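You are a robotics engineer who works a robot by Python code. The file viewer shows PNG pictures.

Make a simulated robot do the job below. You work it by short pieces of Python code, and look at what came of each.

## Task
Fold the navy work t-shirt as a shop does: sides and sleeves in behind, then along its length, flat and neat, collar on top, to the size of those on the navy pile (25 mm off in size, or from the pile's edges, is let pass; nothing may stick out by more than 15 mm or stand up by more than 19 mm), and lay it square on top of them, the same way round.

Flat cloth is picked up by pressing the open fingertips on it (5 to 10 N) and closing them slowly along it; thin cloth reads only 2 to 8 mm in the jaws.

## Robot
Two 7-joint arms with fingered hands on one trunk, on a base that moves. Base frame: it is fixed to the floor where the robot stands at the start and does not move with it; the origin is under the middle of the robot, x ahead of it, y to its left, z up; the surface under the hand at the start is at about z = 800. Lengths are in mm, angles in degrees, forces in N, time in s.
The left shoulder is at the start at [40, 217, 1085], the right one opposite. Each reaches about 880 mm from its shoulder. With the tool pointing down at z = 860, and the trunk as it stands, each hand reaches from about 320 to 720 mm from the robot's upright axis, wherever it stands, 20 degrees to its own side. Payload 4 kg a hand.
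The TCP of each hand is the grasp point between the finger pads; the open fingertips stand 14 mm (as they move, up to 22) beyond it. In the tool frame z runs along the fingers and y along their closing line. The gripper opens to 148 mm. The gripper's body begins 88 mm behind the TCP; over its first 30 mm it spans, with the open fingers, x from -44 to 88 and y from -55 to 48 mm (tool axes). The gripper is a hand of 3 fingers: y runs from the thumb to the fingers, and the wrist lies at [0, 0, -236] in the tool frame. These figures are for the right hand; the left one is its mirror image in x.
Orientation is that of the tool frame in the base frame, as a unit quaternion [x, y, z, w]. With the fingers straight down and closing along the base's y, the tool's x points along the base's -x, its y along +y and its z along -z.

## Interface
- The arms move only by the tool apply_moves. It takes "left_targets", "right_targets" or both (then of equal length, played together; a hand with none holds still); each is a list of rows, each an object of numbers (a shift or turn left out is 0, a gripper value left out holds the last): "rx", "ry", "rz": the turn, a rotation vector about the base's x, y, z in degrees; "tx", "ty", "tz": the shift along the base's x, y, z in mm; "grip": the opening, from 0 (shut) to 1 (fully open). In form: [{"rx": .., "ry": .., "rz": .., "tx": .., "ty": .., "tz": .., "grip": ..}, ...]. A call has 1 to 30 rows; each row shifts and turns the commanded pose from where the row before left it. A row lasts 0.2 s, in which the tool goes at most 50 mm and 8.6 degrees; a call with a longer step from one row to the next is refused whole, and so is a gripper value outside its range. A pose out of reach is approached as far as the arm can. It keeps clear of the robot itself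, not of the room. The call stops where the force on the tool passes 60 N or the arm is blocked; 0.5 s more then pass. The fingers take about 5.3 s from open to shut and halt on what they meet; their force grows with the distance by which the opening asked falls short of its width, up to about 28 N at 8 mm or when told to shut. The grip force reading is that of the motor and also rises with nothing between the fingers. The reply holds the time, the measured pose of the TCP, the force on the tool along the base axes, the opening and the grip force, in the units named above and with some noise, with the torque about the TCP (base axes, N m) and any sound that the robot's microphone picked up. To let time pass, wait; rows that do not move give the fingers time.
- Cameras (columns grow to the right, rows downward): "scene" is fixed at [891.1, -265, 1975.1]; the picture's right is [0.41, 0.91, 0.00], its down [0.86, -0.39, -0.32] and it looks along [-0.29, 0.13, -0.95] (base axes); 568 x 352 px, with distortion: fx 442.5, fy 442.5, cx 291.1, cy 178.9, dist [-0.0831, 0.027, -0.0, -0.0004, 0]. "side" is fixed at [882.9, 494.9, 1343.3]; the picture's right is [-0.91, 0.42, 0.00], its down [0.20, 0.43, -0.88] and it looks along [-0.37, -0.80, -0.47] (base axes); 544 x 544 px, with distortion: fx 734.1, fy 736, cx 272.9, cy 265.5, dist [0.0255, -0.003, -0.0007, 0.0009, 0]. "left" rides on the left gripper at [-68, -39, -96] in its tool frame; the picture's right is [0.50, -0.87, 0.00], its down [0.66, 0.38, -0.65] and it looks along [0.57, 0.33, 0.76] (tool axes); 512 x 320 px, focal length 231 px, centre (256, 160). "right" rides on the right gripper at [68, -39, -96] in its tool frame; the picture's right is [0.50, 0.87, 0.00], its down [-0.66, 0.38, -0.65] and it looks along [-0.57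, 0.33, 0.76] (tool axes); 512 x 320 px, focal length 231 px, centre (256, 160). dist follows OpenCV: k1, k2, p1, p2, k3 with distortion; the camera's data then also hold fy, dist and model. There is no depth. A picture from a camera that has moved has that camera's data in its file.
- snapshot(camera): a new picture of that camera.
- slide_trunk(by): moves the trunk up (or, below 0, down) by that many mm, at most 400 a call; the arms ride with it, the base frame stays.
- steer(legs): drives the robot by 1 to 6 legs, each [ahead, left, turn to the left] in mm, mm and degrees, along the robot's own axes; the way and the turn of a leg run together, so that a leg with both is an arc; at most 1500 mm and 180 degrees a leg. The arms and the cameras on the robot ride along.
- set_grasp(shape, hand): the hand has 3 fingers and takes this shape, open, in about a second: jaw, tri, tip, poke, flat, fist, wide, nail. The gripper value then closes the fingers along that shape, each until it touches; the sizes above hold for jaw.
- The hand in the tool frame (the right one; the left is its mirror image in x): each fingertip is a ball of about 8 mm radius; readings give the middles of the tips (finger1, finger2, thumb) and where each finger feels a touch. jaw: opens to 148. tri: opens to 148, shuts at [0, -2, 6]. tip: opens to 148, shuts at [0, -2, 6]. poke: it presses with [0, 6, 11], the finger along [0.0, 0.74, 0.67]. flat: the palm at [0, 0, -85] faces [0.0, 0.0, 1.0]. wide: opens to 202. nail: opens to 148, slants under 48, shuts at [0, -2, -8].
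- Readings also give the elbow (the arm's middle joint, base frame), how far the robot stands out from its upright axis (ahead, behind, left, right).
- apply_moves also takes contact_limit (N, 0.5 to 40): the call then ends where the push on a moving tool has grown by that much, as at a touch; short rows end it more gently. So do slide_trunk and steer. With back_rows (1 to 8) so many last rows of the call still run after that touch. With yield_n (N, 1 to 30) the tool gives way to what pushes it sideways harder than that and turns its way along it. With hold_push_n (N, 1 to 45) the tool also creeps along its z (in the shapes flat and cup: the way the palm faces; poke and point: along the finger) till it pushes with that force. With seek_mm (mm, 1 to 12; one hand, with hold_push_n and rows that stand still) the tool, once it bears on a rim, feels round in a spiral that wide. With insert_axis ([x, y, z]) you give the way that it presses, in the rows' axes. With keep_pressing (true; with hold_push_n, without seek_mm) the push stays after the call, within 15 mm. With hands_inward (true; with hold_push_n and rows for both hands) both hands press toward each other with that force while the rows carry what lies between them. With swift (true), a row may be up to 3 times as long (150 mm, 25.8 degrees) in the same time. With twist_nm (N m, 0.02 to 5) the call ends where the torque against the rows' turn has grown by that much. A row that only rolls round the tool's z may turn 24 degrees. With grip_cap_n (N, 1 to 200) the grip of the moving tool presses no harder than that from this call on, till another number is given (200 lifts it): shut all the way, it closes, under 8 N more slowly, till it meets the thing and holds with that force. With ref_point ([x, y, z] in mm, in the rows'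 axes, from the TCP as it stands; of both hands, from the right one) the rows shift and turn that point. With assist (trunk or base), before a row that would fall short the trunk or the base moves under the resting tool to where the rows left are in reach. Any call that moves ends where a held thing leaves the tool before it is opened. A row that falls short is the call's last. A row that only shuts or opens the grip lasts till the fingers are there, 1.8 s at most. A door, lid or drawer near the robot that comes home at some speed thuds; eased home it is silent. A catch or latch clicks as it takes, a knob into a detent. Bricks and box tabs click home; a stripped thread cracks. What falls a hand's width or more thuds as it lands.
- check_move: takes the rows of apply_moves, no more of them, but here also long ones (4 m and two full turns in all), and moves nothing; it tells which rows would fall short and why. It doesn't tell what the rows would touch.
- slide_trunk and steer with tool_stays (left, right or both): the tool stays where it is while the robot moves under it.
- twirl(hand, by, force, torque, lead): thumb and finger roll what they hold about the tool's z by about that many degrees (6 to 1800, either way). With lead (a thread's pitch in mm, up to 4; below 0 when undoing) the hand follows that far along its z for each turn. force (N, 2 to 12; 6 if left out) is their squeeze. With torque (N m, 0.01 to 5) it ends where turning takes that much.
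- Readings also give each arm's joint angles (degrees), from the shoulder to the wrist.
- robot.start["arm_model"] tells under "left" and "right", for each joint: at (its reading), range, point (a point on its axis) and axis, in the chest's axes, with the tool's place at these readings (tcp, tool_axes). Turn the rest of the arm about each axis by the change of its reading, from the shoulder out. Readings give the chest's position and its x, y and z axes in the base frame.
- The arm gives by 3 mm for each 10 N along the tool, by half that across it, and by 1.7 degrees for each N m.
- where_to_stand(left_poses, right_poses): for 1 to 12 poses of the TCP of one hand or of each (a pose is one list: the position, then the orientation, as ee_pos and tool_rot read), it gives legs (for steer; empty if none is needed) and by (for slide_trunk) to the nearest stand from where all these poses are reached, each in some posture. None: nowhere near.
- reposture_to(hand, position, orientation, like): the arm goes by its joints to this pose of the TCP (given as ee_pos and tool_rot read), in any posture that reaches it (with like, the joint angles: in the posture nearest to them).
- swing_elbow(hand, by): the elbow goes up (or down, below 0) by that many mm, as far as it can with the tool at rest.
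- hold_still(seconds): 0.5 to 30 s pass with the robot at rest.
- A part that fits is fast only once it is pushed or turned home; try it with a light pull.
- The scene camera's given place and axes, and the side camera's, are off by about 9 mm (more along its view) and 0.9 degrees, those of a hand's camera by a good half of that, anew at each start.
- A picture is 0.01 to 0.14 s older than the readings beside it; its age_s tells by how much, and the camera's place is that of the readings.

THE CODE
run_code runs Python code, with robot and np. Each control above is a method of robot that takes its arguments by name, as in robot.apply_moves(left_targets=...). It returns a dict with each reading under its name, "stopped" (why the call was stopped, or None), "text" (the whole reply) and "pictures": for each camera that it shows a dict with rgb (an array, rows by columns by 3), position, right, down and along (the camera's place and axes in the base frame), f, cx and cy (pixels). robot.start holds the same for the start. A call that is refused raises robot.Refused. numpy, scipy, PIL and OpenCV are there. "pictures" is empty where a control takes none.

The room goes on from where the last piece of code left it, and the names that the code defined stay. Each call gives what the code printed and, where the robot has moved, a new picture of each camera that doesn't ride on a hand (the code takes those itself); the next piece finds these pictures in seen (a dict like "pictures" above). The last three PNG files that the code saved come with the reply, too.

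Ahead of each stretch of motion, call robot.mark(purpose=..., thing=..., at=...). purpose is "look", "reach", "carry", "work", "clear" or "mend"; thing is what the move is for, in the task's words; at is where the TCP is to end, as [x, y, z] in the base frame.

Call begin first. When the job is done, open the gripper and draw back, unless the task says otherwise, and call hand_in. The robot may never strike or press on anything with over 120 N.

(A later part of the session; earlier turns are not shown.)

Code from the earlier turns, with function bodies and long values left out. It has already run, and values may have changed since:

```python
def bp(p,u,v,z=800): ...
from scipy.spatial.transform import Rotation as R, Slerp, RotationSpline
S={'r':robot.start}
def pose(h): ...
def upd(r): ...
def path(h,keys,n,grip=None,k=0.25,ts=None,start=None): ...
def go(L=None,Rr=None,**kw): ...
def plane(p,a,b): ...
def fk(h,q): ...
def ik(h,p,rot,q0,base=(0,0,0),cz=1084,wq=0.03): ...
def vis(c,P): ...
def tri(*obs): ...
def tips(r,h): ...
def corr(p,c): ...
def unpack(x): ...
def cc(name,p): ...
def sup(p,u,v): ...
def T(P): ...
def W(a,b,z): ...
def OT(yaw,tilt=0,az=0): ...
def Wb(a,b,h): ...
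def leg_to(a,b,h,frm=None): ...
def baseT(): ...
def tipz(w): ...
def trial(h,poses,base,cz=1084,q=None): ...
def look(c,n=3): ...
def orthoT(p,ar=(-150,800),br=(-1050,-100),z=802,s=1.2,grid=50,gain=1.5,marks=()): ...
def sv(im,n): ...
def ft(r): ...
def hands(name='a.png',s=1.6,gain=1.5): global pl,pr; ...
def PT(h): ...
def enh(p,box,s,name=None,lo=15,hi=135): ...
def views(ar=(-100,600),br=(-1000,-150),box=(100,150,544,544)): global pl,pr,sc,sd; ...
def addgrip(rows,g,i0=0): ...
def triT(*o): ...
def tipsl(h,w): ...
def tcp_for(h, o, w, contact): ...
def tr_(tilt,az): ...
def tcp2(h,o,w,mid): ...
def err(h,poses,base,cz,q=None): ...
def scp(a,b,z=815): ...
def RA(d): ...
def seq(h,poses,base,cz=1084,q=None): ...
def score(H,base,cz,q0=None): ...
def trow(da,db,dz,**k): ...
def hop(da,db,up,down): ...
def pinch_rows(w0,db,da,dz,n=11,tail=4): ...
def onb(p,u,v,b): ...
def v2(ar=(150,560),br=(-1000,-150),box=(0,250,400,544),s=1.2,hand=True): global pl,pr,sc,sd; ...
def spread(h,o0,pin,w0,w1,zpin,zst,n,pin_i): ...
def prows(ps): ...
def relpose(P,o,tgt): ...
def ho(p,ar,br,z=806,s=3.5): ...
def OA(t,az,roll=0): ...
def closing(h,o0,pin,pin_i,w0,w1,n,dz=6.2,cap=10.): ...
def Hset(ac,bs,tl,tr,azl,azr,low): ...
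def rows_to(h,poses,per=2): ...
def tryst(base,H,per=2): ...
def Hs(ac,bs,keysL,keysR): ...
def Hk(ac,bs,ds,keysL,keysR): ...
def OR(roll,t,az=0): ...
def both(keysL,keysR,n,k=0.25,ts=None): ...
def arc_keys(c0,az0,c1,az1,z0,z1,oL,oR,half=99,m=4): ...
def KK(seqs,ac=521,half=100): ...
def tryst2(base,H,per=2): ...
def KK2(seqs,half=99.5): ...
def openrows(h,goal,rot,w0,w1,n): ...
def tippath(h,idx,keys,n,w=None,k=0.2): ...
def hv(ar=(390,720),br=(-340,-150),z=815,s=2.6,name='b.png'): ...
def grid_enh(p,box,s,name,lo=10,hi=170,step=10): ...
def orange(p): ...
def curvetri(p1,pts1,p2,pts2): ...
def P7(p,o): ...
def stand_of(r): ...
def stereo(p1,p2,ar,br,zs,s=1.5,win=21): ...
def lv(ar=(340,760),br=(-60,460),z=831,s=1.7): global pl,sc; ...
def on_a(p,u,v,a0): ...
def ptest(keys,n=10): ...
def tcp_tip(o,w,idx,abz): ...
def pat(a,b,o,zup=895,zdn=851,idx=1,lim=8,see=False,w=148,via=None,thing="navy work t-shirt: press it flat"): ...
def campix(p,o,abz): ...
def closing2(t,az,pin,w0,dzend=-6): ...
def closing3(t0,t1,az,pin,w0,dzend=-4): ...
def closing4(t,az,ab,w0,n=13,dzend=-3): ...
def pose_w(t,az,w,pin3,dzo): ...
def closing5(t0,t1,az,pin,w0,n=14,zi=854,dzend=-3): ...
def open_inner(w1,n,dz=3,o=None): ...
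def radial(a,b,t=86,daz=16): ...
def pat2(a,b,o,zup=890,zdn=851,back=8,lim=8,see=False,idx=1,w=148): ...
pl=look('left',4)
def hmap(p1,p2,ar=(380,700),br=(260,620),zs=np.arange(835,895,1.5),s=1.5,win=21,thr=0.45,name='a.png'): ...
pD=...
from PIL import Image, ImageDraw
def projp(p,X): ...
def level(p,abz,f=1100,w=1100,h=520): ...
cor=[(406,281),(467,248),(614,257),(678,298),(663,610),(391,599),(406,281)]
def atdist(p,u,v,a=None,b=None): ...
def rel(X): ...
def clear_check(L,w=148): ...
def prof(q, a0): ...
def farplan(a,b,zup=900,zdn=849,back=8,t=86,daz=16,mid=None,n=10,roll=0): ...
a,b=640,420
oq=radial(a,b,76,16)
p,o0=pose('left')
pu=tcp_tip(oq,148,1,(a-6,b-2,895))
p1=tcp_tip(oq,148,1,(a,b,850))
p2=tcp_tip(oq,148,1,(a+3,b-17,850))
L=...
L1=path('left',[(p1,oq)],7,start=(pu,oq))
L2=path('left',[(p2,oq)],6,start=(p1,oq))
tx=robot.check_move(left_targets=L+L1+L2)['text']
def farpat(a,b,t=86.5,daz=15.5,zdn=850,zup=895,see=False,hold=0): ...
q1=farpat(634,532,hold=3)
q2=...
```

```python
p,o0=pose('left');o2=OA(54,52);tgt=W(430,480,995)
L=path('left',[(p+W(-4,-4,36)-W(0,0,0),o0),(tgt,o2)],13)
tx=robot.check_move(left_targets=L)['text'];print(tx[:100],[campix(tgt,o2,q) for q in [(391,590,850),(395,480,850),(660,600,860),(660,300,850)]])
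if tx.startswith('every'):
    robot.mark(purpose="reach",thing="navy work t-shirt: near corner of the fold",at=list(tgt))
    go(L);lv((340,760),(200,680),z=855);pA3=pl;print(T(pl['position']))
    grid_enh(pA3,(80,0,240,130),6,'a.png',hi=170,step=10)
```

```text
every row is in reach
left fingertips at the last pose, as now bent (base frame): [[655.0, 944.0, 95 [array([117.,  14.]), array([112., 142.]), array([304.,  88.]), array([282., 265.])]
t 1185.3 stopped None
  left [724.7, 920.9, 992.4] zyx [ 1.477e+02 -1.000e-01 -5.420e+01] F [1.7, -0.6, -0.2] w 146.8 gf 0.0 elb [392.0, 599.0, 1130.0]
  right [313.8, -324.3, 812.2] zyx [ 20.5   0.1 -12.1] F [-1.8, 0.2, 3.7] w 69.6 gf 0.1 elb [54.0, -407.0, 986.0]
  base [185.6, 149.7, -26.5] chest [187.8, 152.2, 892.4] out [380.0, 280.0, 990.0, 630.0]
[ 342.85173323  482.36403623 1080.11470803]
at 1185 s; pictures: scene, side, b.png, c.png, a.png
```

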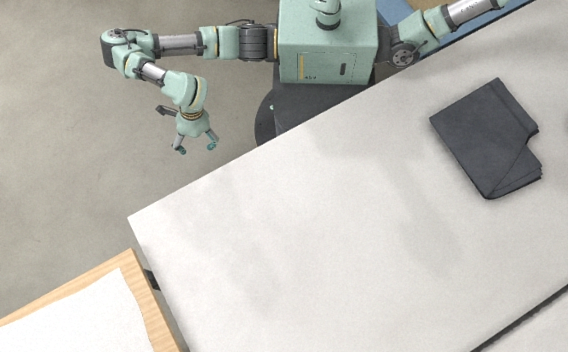

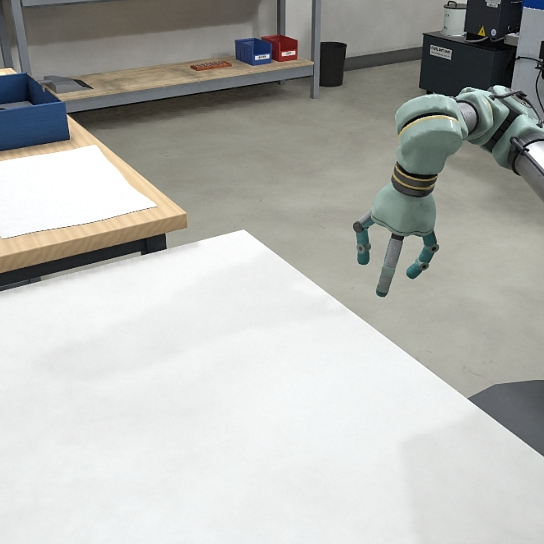

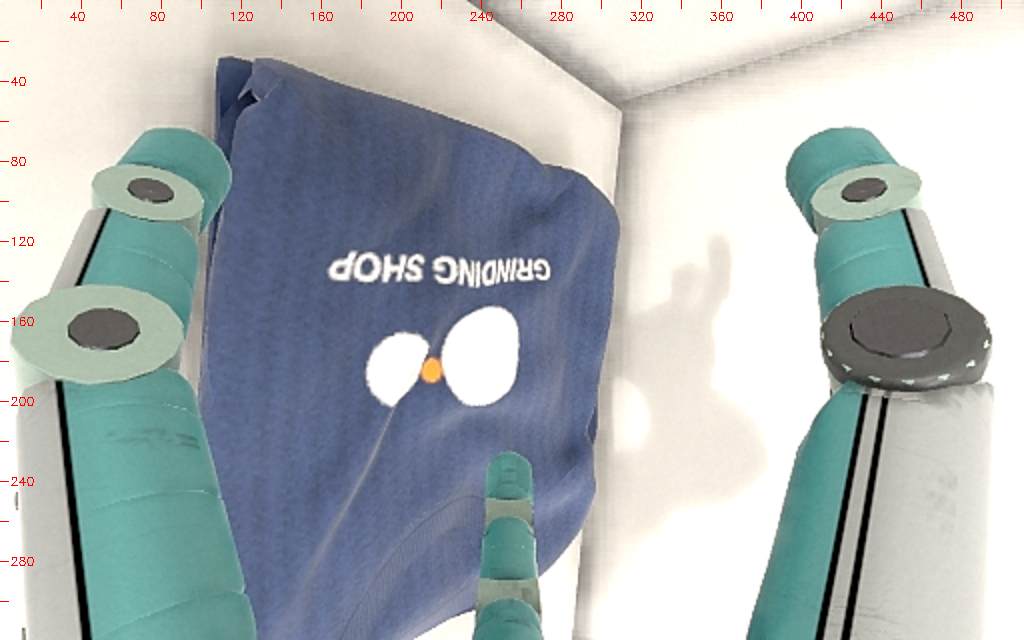

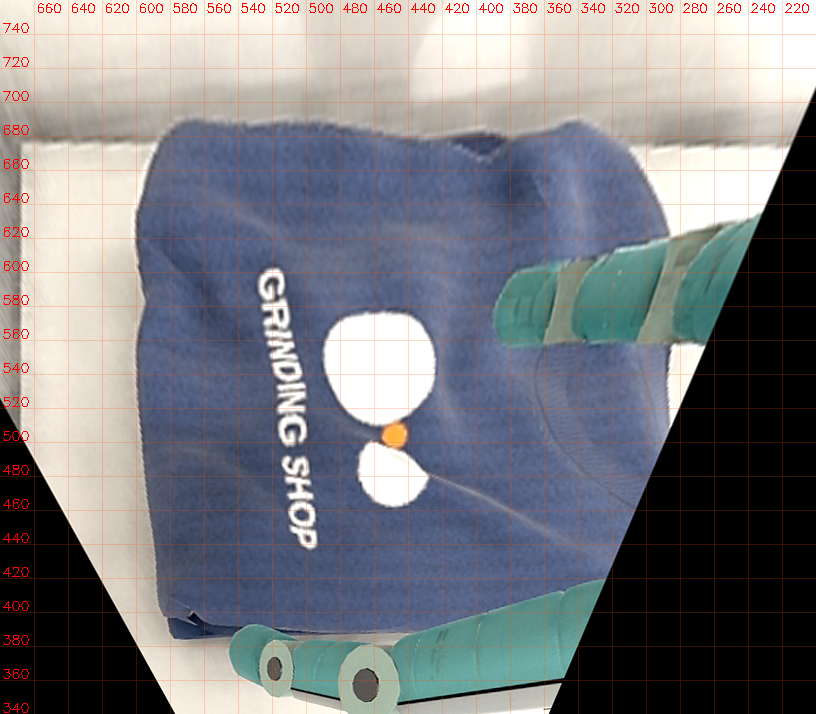

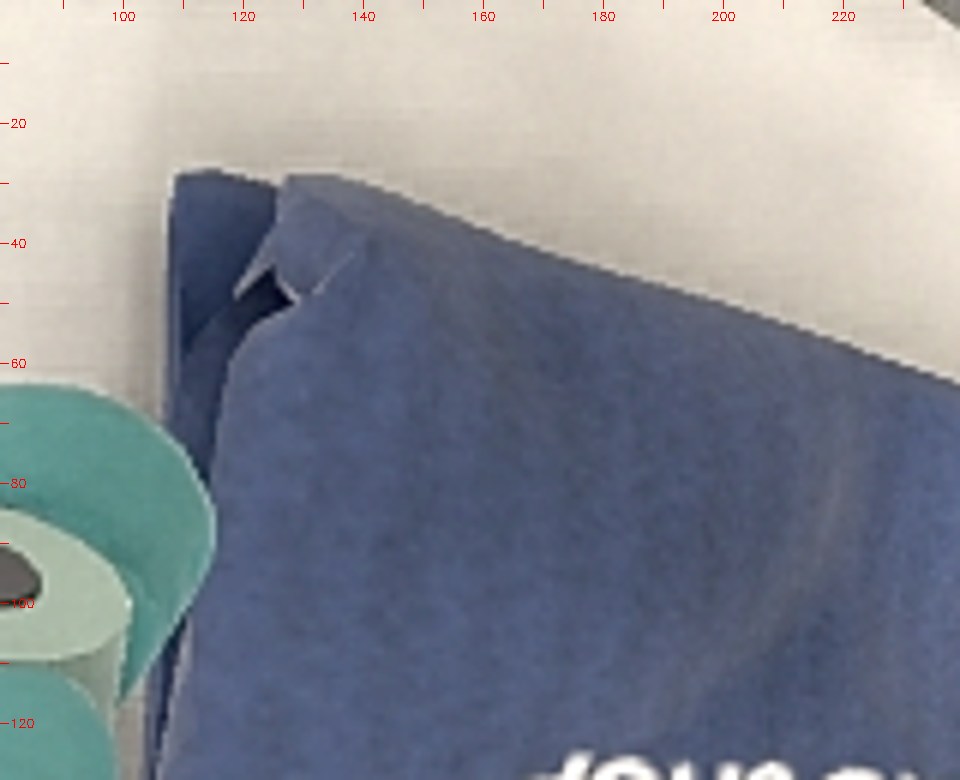

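```python
q4=farpat(414,567,t=66,daz=0,zdn=850,hold=2)
if q4:
    out,vc=level(q4[0],(430,560,858),f=300,w=700,h=450);sv(out,'a.png')
    q5=farpat(478,432,t=60,daz=12,zdn=851)
    if q5:
        grid_enh(q5[0],(0,0,512,320),2,'b.png',hi=170,step=20)
        q6=farpat(644,352,t=68,daz=16,zdn=851,zup=897)
        if q6: grid_enh(q6[1],(0,0,512,320),2,'c.png',hi=170,step=20)
```

```text
pat (414, 567) t 1191.8 F [-0.5, -0.8, 6.1] [array([296., 646., 852.]), array([413., 566., 855.])] None
pat (478, 432) t 1197.6 F [-0.7, -1.6, 3.3] [array([358., 507., 853.]), array([478., 430., 855.])] None
pat (644, 352) t 1204.0 F [-0.2, -1.2, 4.2] [array([537., 445., 856.]), array([644., 352., 857.])] None
at 1204 s; pictures: scene, side, a.png, b.png, c.png
```

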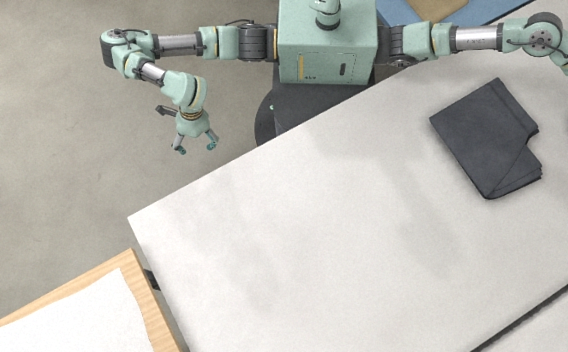

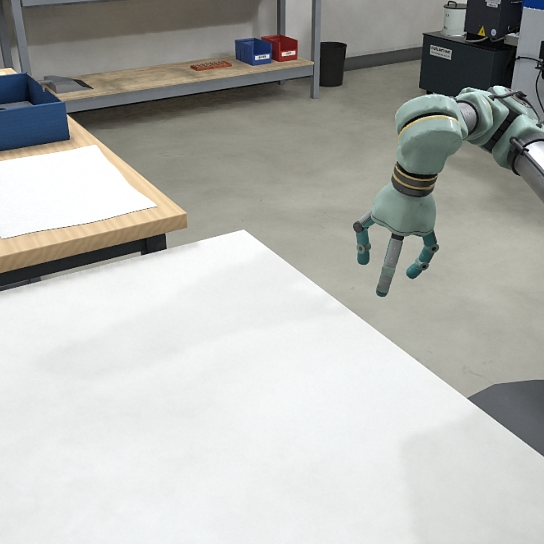

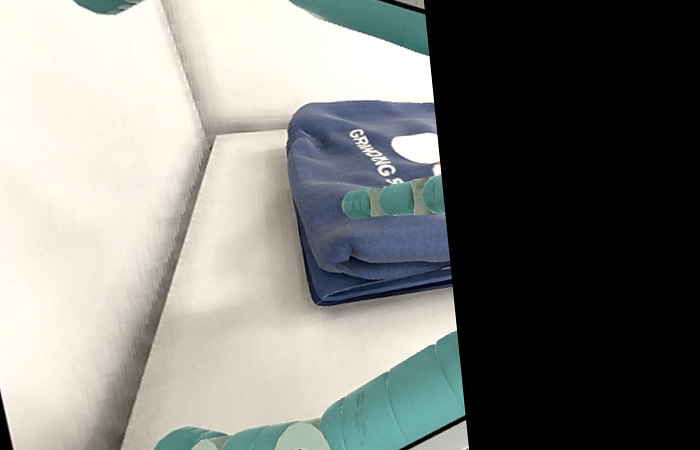

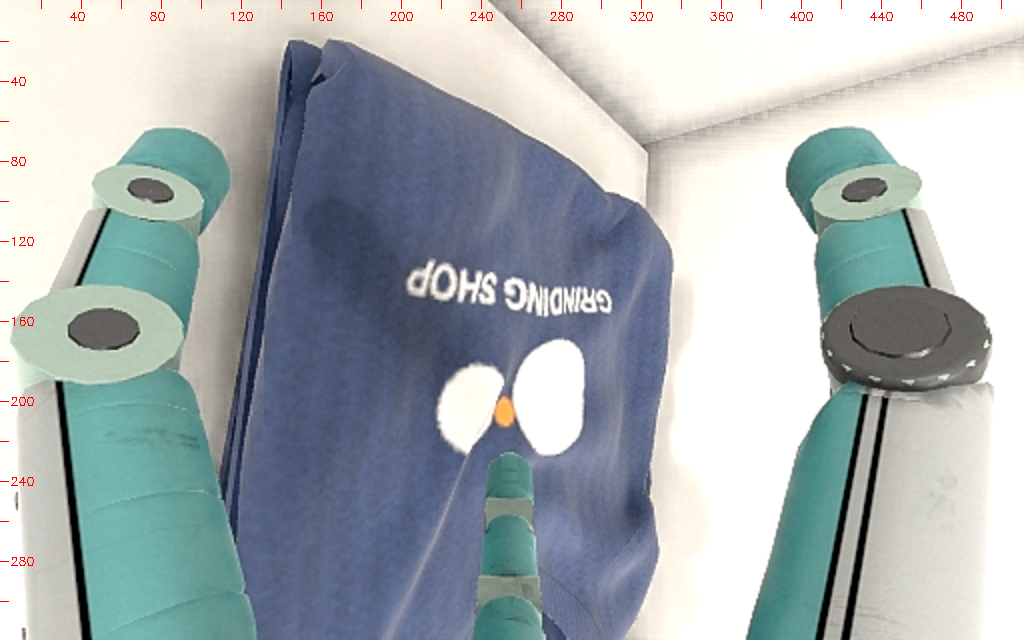

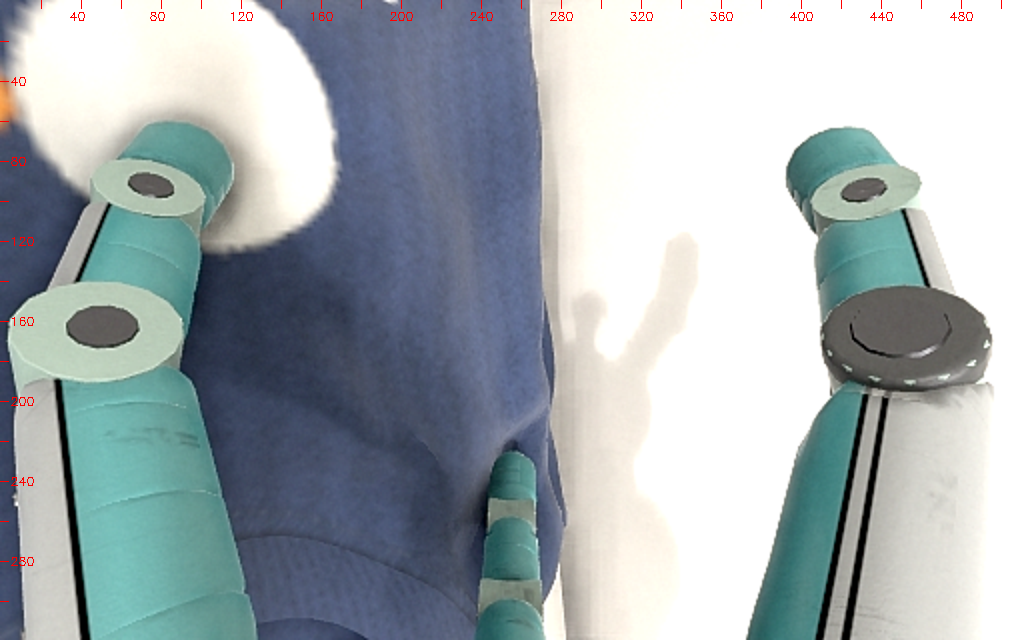

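```python
p,o0=pose('left');o2=OA(48,52);tgt=W(460,385,1010)
L=path('left',[(p+W(-5,-3,40)-W(0,0,0),o0),(tgt,o2)],13)
tx=robot.check_move(left_targets=L)['text'];print(tx[:100])
if tx.startswith('every'):
    robot.mark(purpose="clear",thing="navy work t-shirt",at=list(W(325,215,928)))
    go(L);pC3=look('left',6);sv(ho(pC3,(340,760),(200,680),z=850,s=1.9),'c.png')
    o=OA(70,85)*R.from_euler('z',-60,degrees=True);P=W(325,215,928)
    p,o0=pose('left')
    L=path('left',[(W(375,280,985),Slerp([0,1],R.concatenate([o0,o]))(0.6)),(P,o)],17)
    tx=robot.check_move(left_targets=L)['text'];print(tx[:100],clear_check(L))
    if tx.startswith('every') and clear_check(L)>890:
        go(L);pD2=look('left',6)
        out,vc=level(pD2,(520,400,845));o_old,_=level(pD,(520,400,845))
        sv(np.vstack([o_old[60:],out[60:]]),'a.png')
        im=Image.fromarray(out);d=ImageDraw.Draw(im)
        for z,col in [(840,'yellow'),(860,'orange'),(880,'red')]:
            d.line([tuple(projp(vc,W(a,b,z))) for a,b in cor],fill=col,width=1)
        sv(np.array(im),'b.png')
```

```text
every row is in reach
left fingertips at the last pose, as now bent (base frame): [[693.0, 850.0, 97
t 1207.8 stopped None
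  left [764.2, 829.9, 1007.4] zyx [ 1.476e+02  1.000e-01 -4.780e+01] F [2.2, -0.7, -1.0] w 147.5 gf 0.1 elb [413.0, 570.0, 1152.0]
  right [313.7, -324.4, 812.2] zyx [ 20.5   0.1 -12.1] F [-1.9, 0.3, 3.8] w 69.6 gf 0.1 elb [54.0, -407.0, 986.0]
  base [185.6, 149.7, -26.5] chest [187.9, 151.9, 892.5] out [380.0, 280.0, 940.0, 630.0]
every row is in reach
left fingertips at the last pose, as now bent (base frame): [[646.0, 625.0, 84 964.3740859319156
t 1212.4 stopped None
  left [646.0, 646.8, 927.7] zyx [-149.    54.7  -53.9] F [-1.6, 1.7, -1.6] w 147.5 gf 0.0 elb [442.0, 543.0, 1163.0]
  right [313.5, -324.9, 812.0] zyx [ 20.5   0.1 -12. ] F [-1.6, 0.2, 3.5] w 69.6 gf 0.0 elb [53.0, -407.0, 985.0]
  base [185.6, 149.7, -26.5] chest [187.9, 151.4, 892.0] out [380.0, 280.0, 710.0, 630.0]
at 1212 s; pictures: scene, side, c.png, a.png, b.png
```

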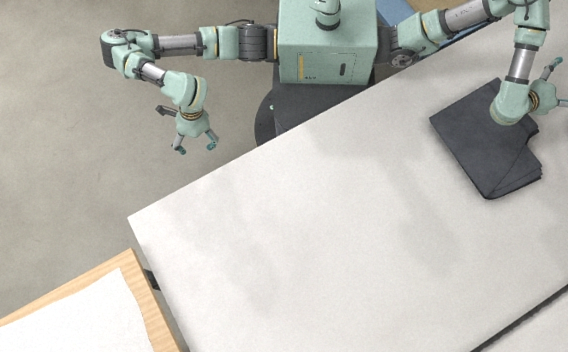

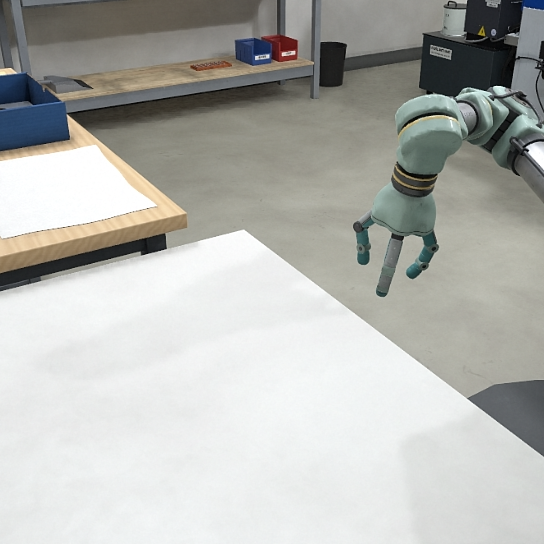

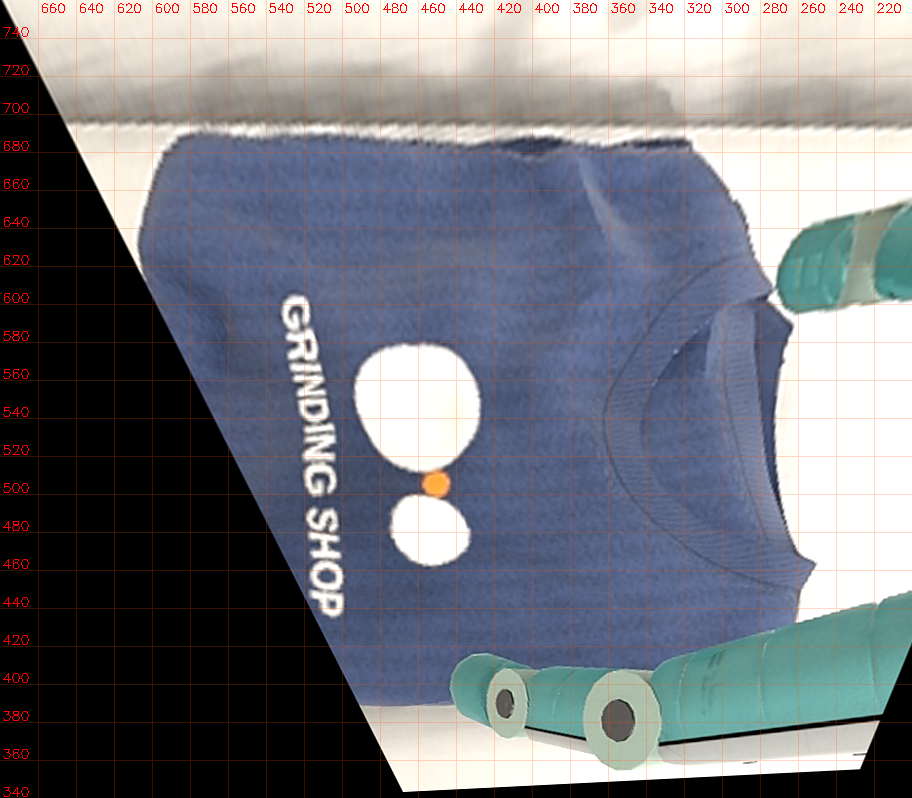

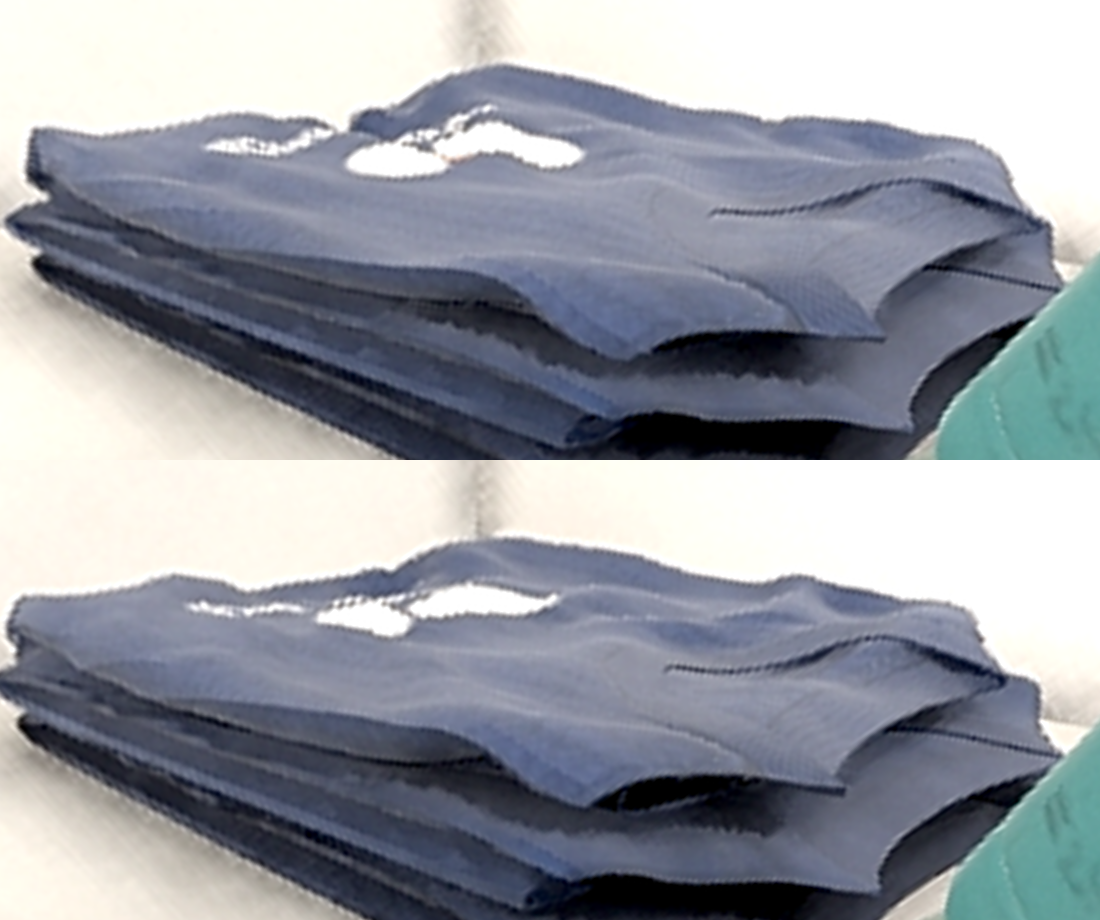

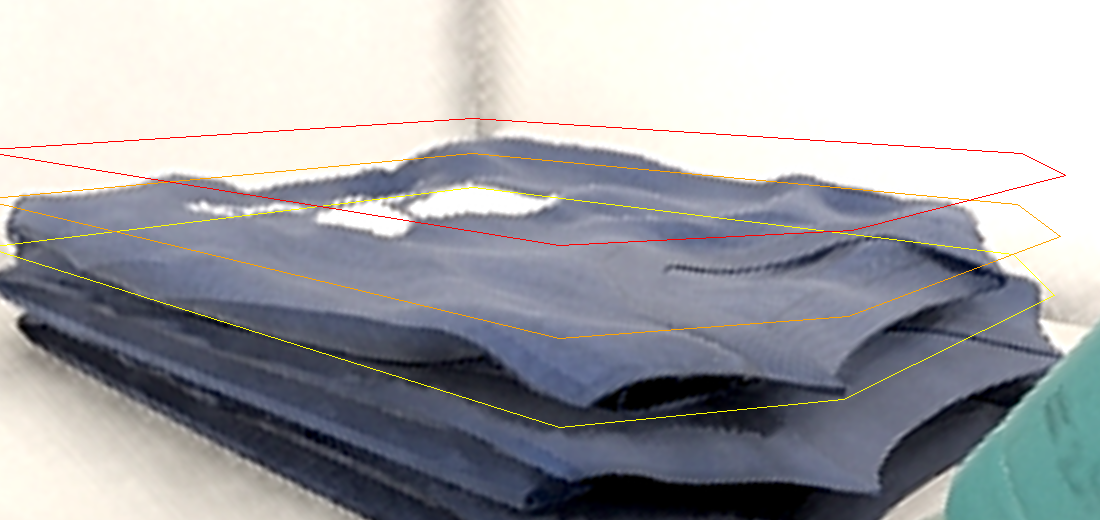

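```python
grid_enh(pD2,(90,30,290,250),5,'a.png',hi=170,step=10)
grid_enh(pC3,(110,150,310,280),5.5,'b.png',hi=170,step=10)
grid_enh(q5[0],(100,0,220,100),8,'c.png',hi=170,step=10)
print(T(pD2['position']),T(pC3['position']),T(q5[0]['position']))
```

```text
[245.66746292 120.37674623 921.09186627] [ 379.25686738  396.29039745 1100.19125189] [ 329.95706571  465.78835909 1013.02950368]
at 1212 s; pictures: a.png, b.png, c.png
```

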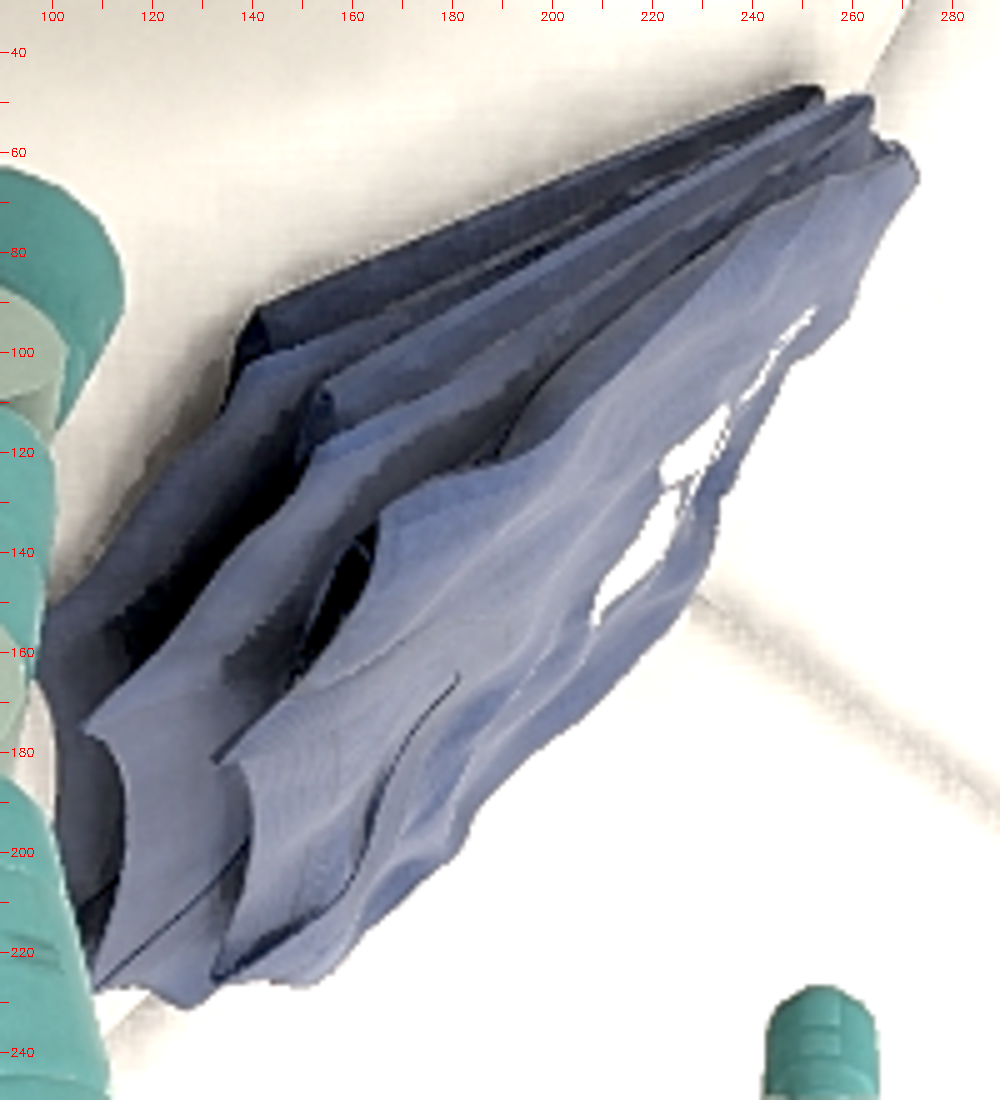

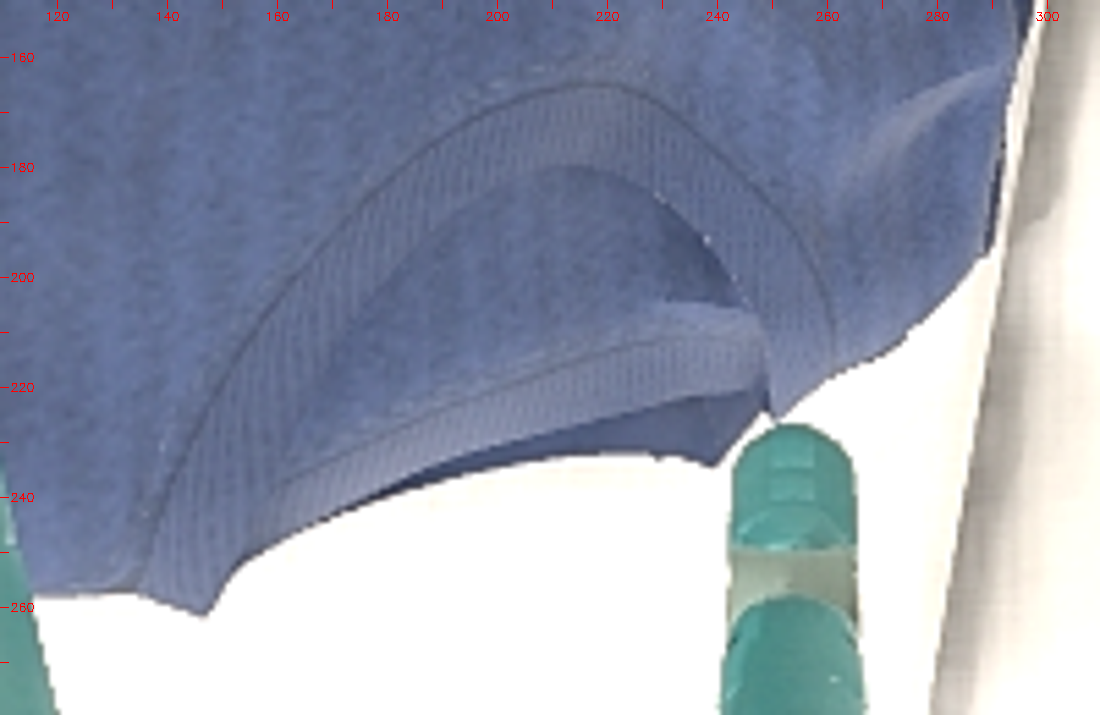

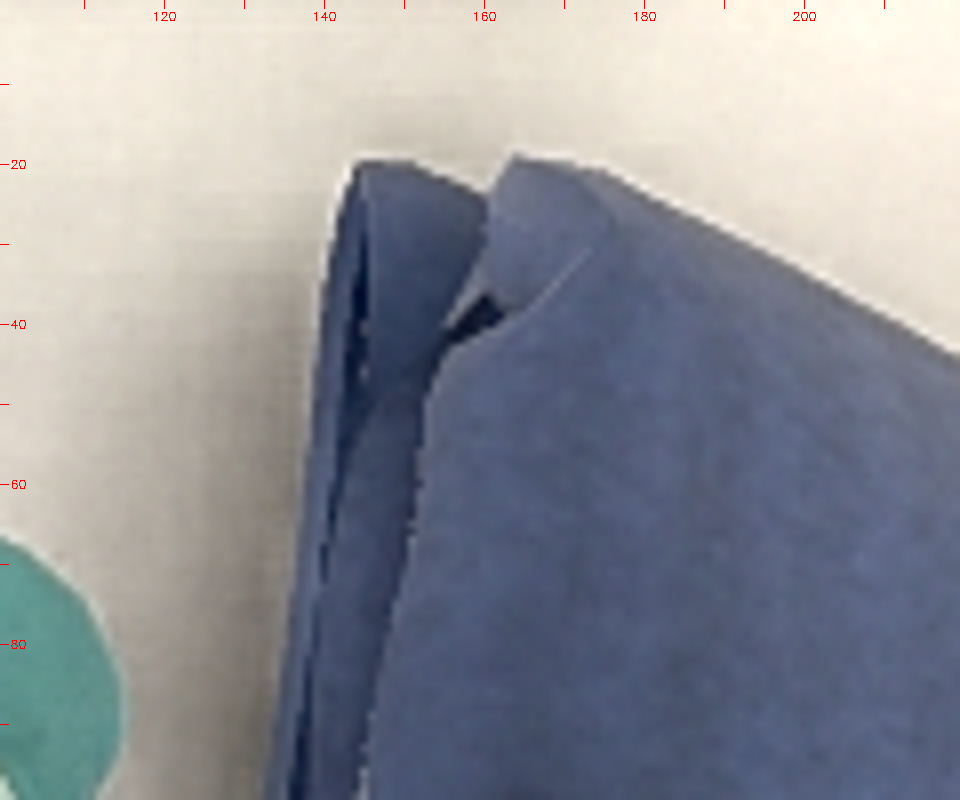

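```python
print('packet near neck',triT((pC3,147,261.5),(pD2,132.5,182)))
print('packet far neck',triT((pC3,251,226),(pD2,132,225.5)))
print('pile far neck',triT((pC3,239.5,234.5),(pD2,108,227.5)))
print('pile near fold corner',triT((q5[0],144,20),(pD2,263,49)), triT((pA3,109,29),(pD2,263,49)))
print('packet near fold corner',triT((q5[0],164,19),(pD2,269,58.5)))
def onz(p,u,v,z): return T(bp(p,u,v,z)).round(0)
for nm,new,old,z in [('pile near neck',(106,175),(101.5,183.5),822),('pile near shoulder low',(154,106),(148.5,117),815),('lower shirt shoulder',(141,91),(135,100),802),('pile fold corner',(263,49),(260.5,51),825)]:
    print(nm,onz(pD2,*new,z),onz(pD,*old,z))
print('packet near shoulder',onz(pD2,166,131,843),onz(pD,157,139,843))
for uv in [(232.5,140),(229.5,149),(225,156),(217,163),(205,174),(186,191),(180,200.5),(163,215),(153,226)]:
    print(uv,atdist(pD2,*uv,a=657),atdist(pD2,*uv,b=575))
for uv in [(273,65),(259,92),(247,103),(234,128)]: print(uv,atdist(pD2,*uv,b=575),atdist(pD2,*uv,b=545))
o1=np.array(ho(pC3,(340,760),(200,680),z=855,s=1.7))
# print features
def blob(p,u,v,r=30):
    g=np.asarray(p['rgb'],float);m=(g[...,0]-g[...,2]>40);yy,xx=np.nonzero(m);k=(abs(xx-u)<r)&(abs(yy-v)<r);return xx[k].mean(),yy[k].mean()
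print('orange',blob(pC3,205,90))
grid_enh(pC3,(130,0,330,140),5,'b.png',hi=230,step=10)
```

```text
packet near neck (array([465.6, 247.3, 842.7]), [0.1, 0.1])
packet far neck (array([612.2, 272. , 843.3]), [1.5, 1.5])
pile far neck (array([609.6, 250.4, 821.9]), [1.7, 1.7])
pile near fold corner (array([389.9, 590.5, 826.6]), [0.3, 0.3]) (array([389.6, 589.7, 826.8]), [0.3, 0.3])
packet near fold corner (array([396.8, 586.9, 846.6]), [0.0, 0.0])
pile near neck [463. 236. 822.] [471. 231. 822.]
pile near shoulder low [409. 297. 815.] [421. 293. 815.]
lower shirt shoulder [398. 291. 802.] [405. 285. 802.]
pile fold corner [393. 599. 825.] [394. 592. 825.]
packet near shoulder [412. 281. 843.] [415. 269. 843.]
(232.5, 140) [657.  637.7 863. ] [607.1 575.  870. ]
(229.5, 149) [657.  598.1 873.2] [637.1 575.  875.5]
(225, 156) [657.  564.9 876.2] [666.3 575.  875.1]
(217, 163) [657.  527.2 872.3] [705.3 575.  866.5]
(205, 174) [657.  475.9 867.8] [771.6 575.  853. ]
(186, 191) [657.  408.7 861.4] [894.2 575.  827. ]
(180, 200.5) [657.  382.4 865.2] [959.3 575.  824.1]
(163, 215) [657.  337.7 859.4] [1106.2  575.   792. ]
(153, 226) [657.  310.8 859.3] [1227.6  575.   773.7]
(273, 65) [398.4 575.  861.4] [388.3 545.  865.3]
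(259, 92) [460.8 575.  865. ] [446.6 545.  868.7]
(247, 103) [498.6 575.  854.9] [481.9 545.  859.2]
(234, 128) [574.3 575.  858.1] [552.6 545.  862.2]
orange (np.float64(205.56692913385828), np.float64(88.43307086614173))
at 1212 s; pictures: b.png
```

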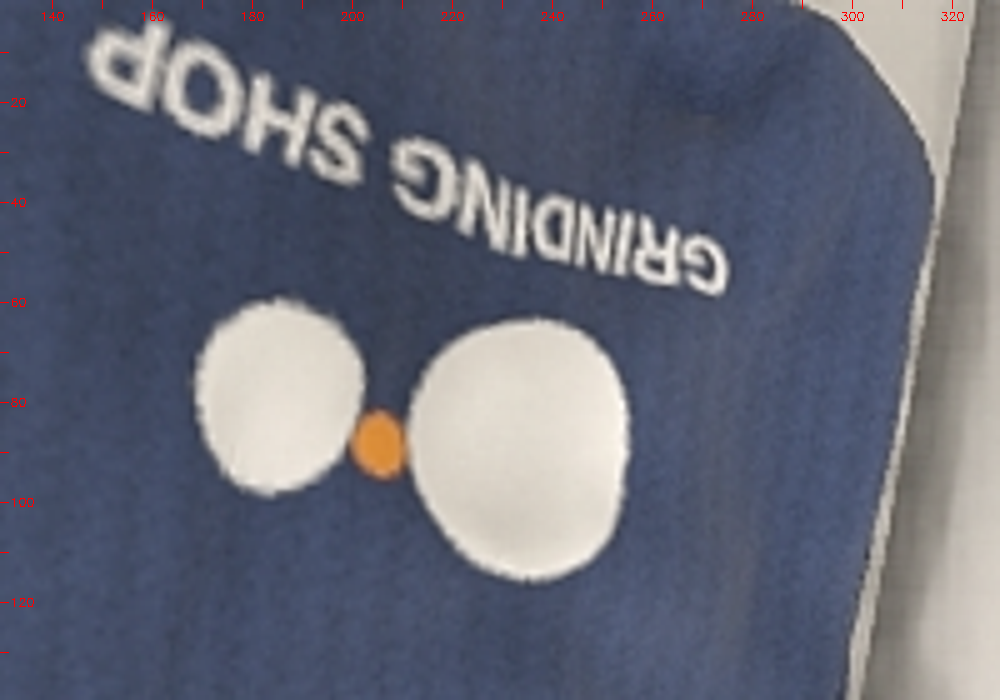

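```python
a,b=658,502;oe=radial(a,b,86.5,15.5);u=np.array([a+28,b+75.]);u/=np.linalg.norm(u)
p,o0=pose('left');sl=Slerp([0,1],R.concatenate([o0,oe]))
pp=tcp_tip(oe,148,1,(a,b,850));done=False
for k1,k2,bk,n in [((375,285,990),(520,440,960),10,24),((375,285,990),(540,470,950),14,24),((365,300,990),(500,450,965),14,26),((390,280,990),(540,450,955),8,22)]:
    pu=tcp_tip(oe,148,1,(a-bk*u[0],b-bk*u[1],897))
    L=path('left',[(W(*k1),sl(0.55)),(W(*k2),sl(0.95)),(pu,oe)],n);L2=path('left',[(pp,oe)],30-n,start=(pu,oe))
    tx=robot.check_move(left_targets=L+L2)['text'];print(tx[:110].replace('\n',' '),clear_check(L))
    if tx.startswith('every') and clear_check(L)>885: done=True;break
if done:
    robot.mark(purpose="work",thing="navy work t-shirt: crease the far edge",at=list(pp))
    go(L);pH9=look('left',4)
    go(path('left',[(pp,oe)],7)+[{}]*6,contact_limit=12);print([T(t).round() for t in tips(S['r'],'left')])
    pP18=look('left',4)
    out,vc=level(pH9,(655,530,860),f=550,w=900,h=450);sv(out,'a.png')
    out,vc=level(pP18,(655,530,860),f=550,w=900,h=450);sv(out,'b.png')
    print(np.arange(500,605,5).tolist());print(prof(pP18,660))
```

```text
every row is in reach left fingertips at the last pose, as now bent (base frame): [[825.0, 1034.0, 850.0], [94 895.7516191273235
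t 1218.6 stopped None
  left [878.6, 989.5, 937.9] zyx [151.3  -0.2 -86.6] F [-1.8, -0.1, -0.5] w 147.5 gf 0.1 elb [549.0, 604.0, 966.0]
  right [313.8, -324.1, 812.3] zyx [ 20.5   0.1 -12.1] F [-1.7, 0.1, 3.9] w 69.6 gf 0.0 elb [53.0, -407.0, 986.0]
  base [185.6, 149.7, -26.5] chest [188.5, 152.3, 892.8] out [380.0, 280.0, 1080.0, 630.0]
t 1222.5 stopped None
  left [884.4, 994.5, 895.5] zyx [150.8   0.9 -86.7] F [-0.5, -0.6, 7.3] w 147.2 gf 0.0 elb [567.0, 596.0, 920.0]
  right [313.3, -325.0, 811.9] zyx [ 20.5   0.1 -12. ] F [-1.5, 0.0, 4.3] w 69.6 gf 0.1 elb [54.1, -407.0, 986.0]
  base [185.7, 149.7, -26.5] chest [187.6, 151.3, 892.9] out [380.0, 280.0, 1080.0, 630.0]
[array([541., 581., 853.]), array([658., 500., 856.]), array([602., 547., 977.])]
[500, 505, 510, 515, 520, 525, 530, 535, 540, 545, 550, 555, 560, 565, 570, 575, 580, 585, 590, 595, 600]
[864, 862, 856, 856, 858, 862, 865, 867, 868, 870, 872, 872, 872, 872, 871, 870, 867, 865, 863, 861, 859]
at 1222 s; pictures: scene, side, a.png, b.png
```

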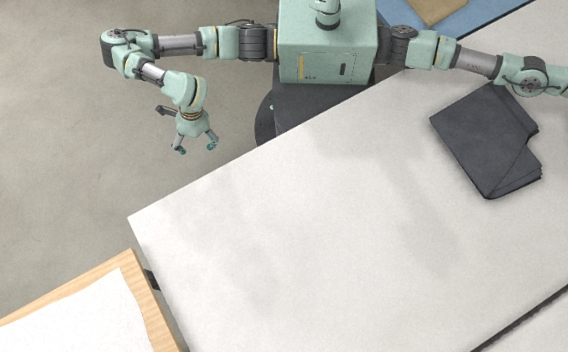

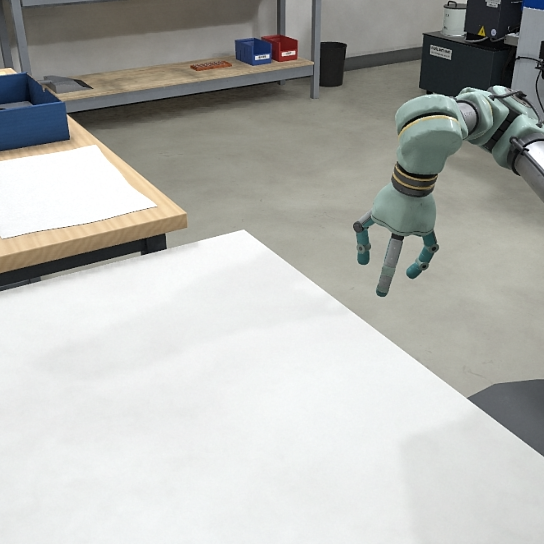

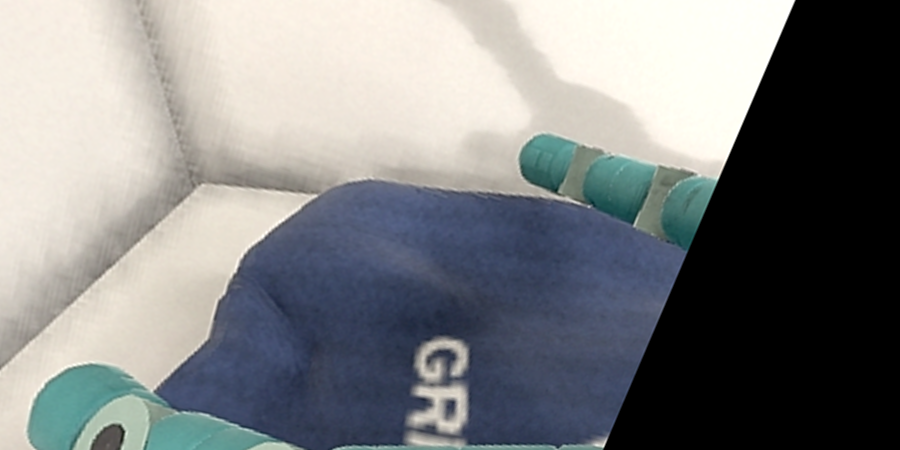

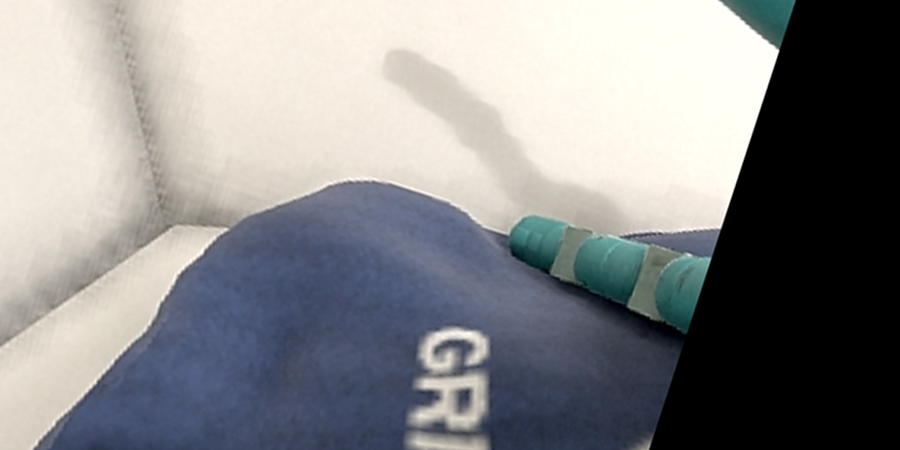

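```python
p2=tcp_tip(oe,148,1,(657,482,851))
L=path('left',[(p2,oe)],6)
tx=robot.check_move(left_targets=L)['text'];print(tx[:60])
if tx.startswith('every'):
    robot.mark(purpose="work",thing="navy work t-shirt: draw the far edge straight",at=list(p2))
    go(L);print([T(t).round() for t in tips(S['r'],'left')])
    pP19=look('left',4)
    out,vc=level(pP19,(655,530,860),f=550,w=900,h=450);sv(out,'b.png')
    print(np.arange(500,605,5).tolist());print(prof(pP19,660))
    sv(np.hstack([ho(q,(520,760),(460,640),z=858,s=3) for q in (pP18,pP19)]),'c.png')
```

```text
every row is in reach
left fingertips at the last pose, as n
t 1224.4 stopped None
  left [884.9, 977.4, 894.6] zyx [ 1.522e+02  1.000e-01 -8.690e+01] F [-1.0, 5.6, 10.6] w 147.5 gf 0.0 elb [556.0, 600.0, 954.0]
  right [313.2, -324.7, 812.1] zyx [ 20.5   0.1 -12.1] F [-1.5, 0.3, 4.0] w 69.6 gf 0.1 elb [54.1, -407.0, 986.0]
  base [185.6, 149.8, -26.5] chest [187.1, 151.7, 892.9] out [380.0, 280.0, 1070.0, 630.0]
[array([538., 563., 853.]), array([656., 488., 856.]), array([601., 530., 977.])]
[500, 505, 510, 515, 520, 525, 530, 535, 540, 545, 550, 555, 560, 565, 570, 575, 580, 585, 590, 595, 600]
[856, 859, 860, 861, 862, 865, 866, 869, 871, 872, 873, 874, 873, 872, 871, 870, 868, 867, 866, 864, 863]
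at 1225 s; pictures: scene, side, b.png, c.png
```

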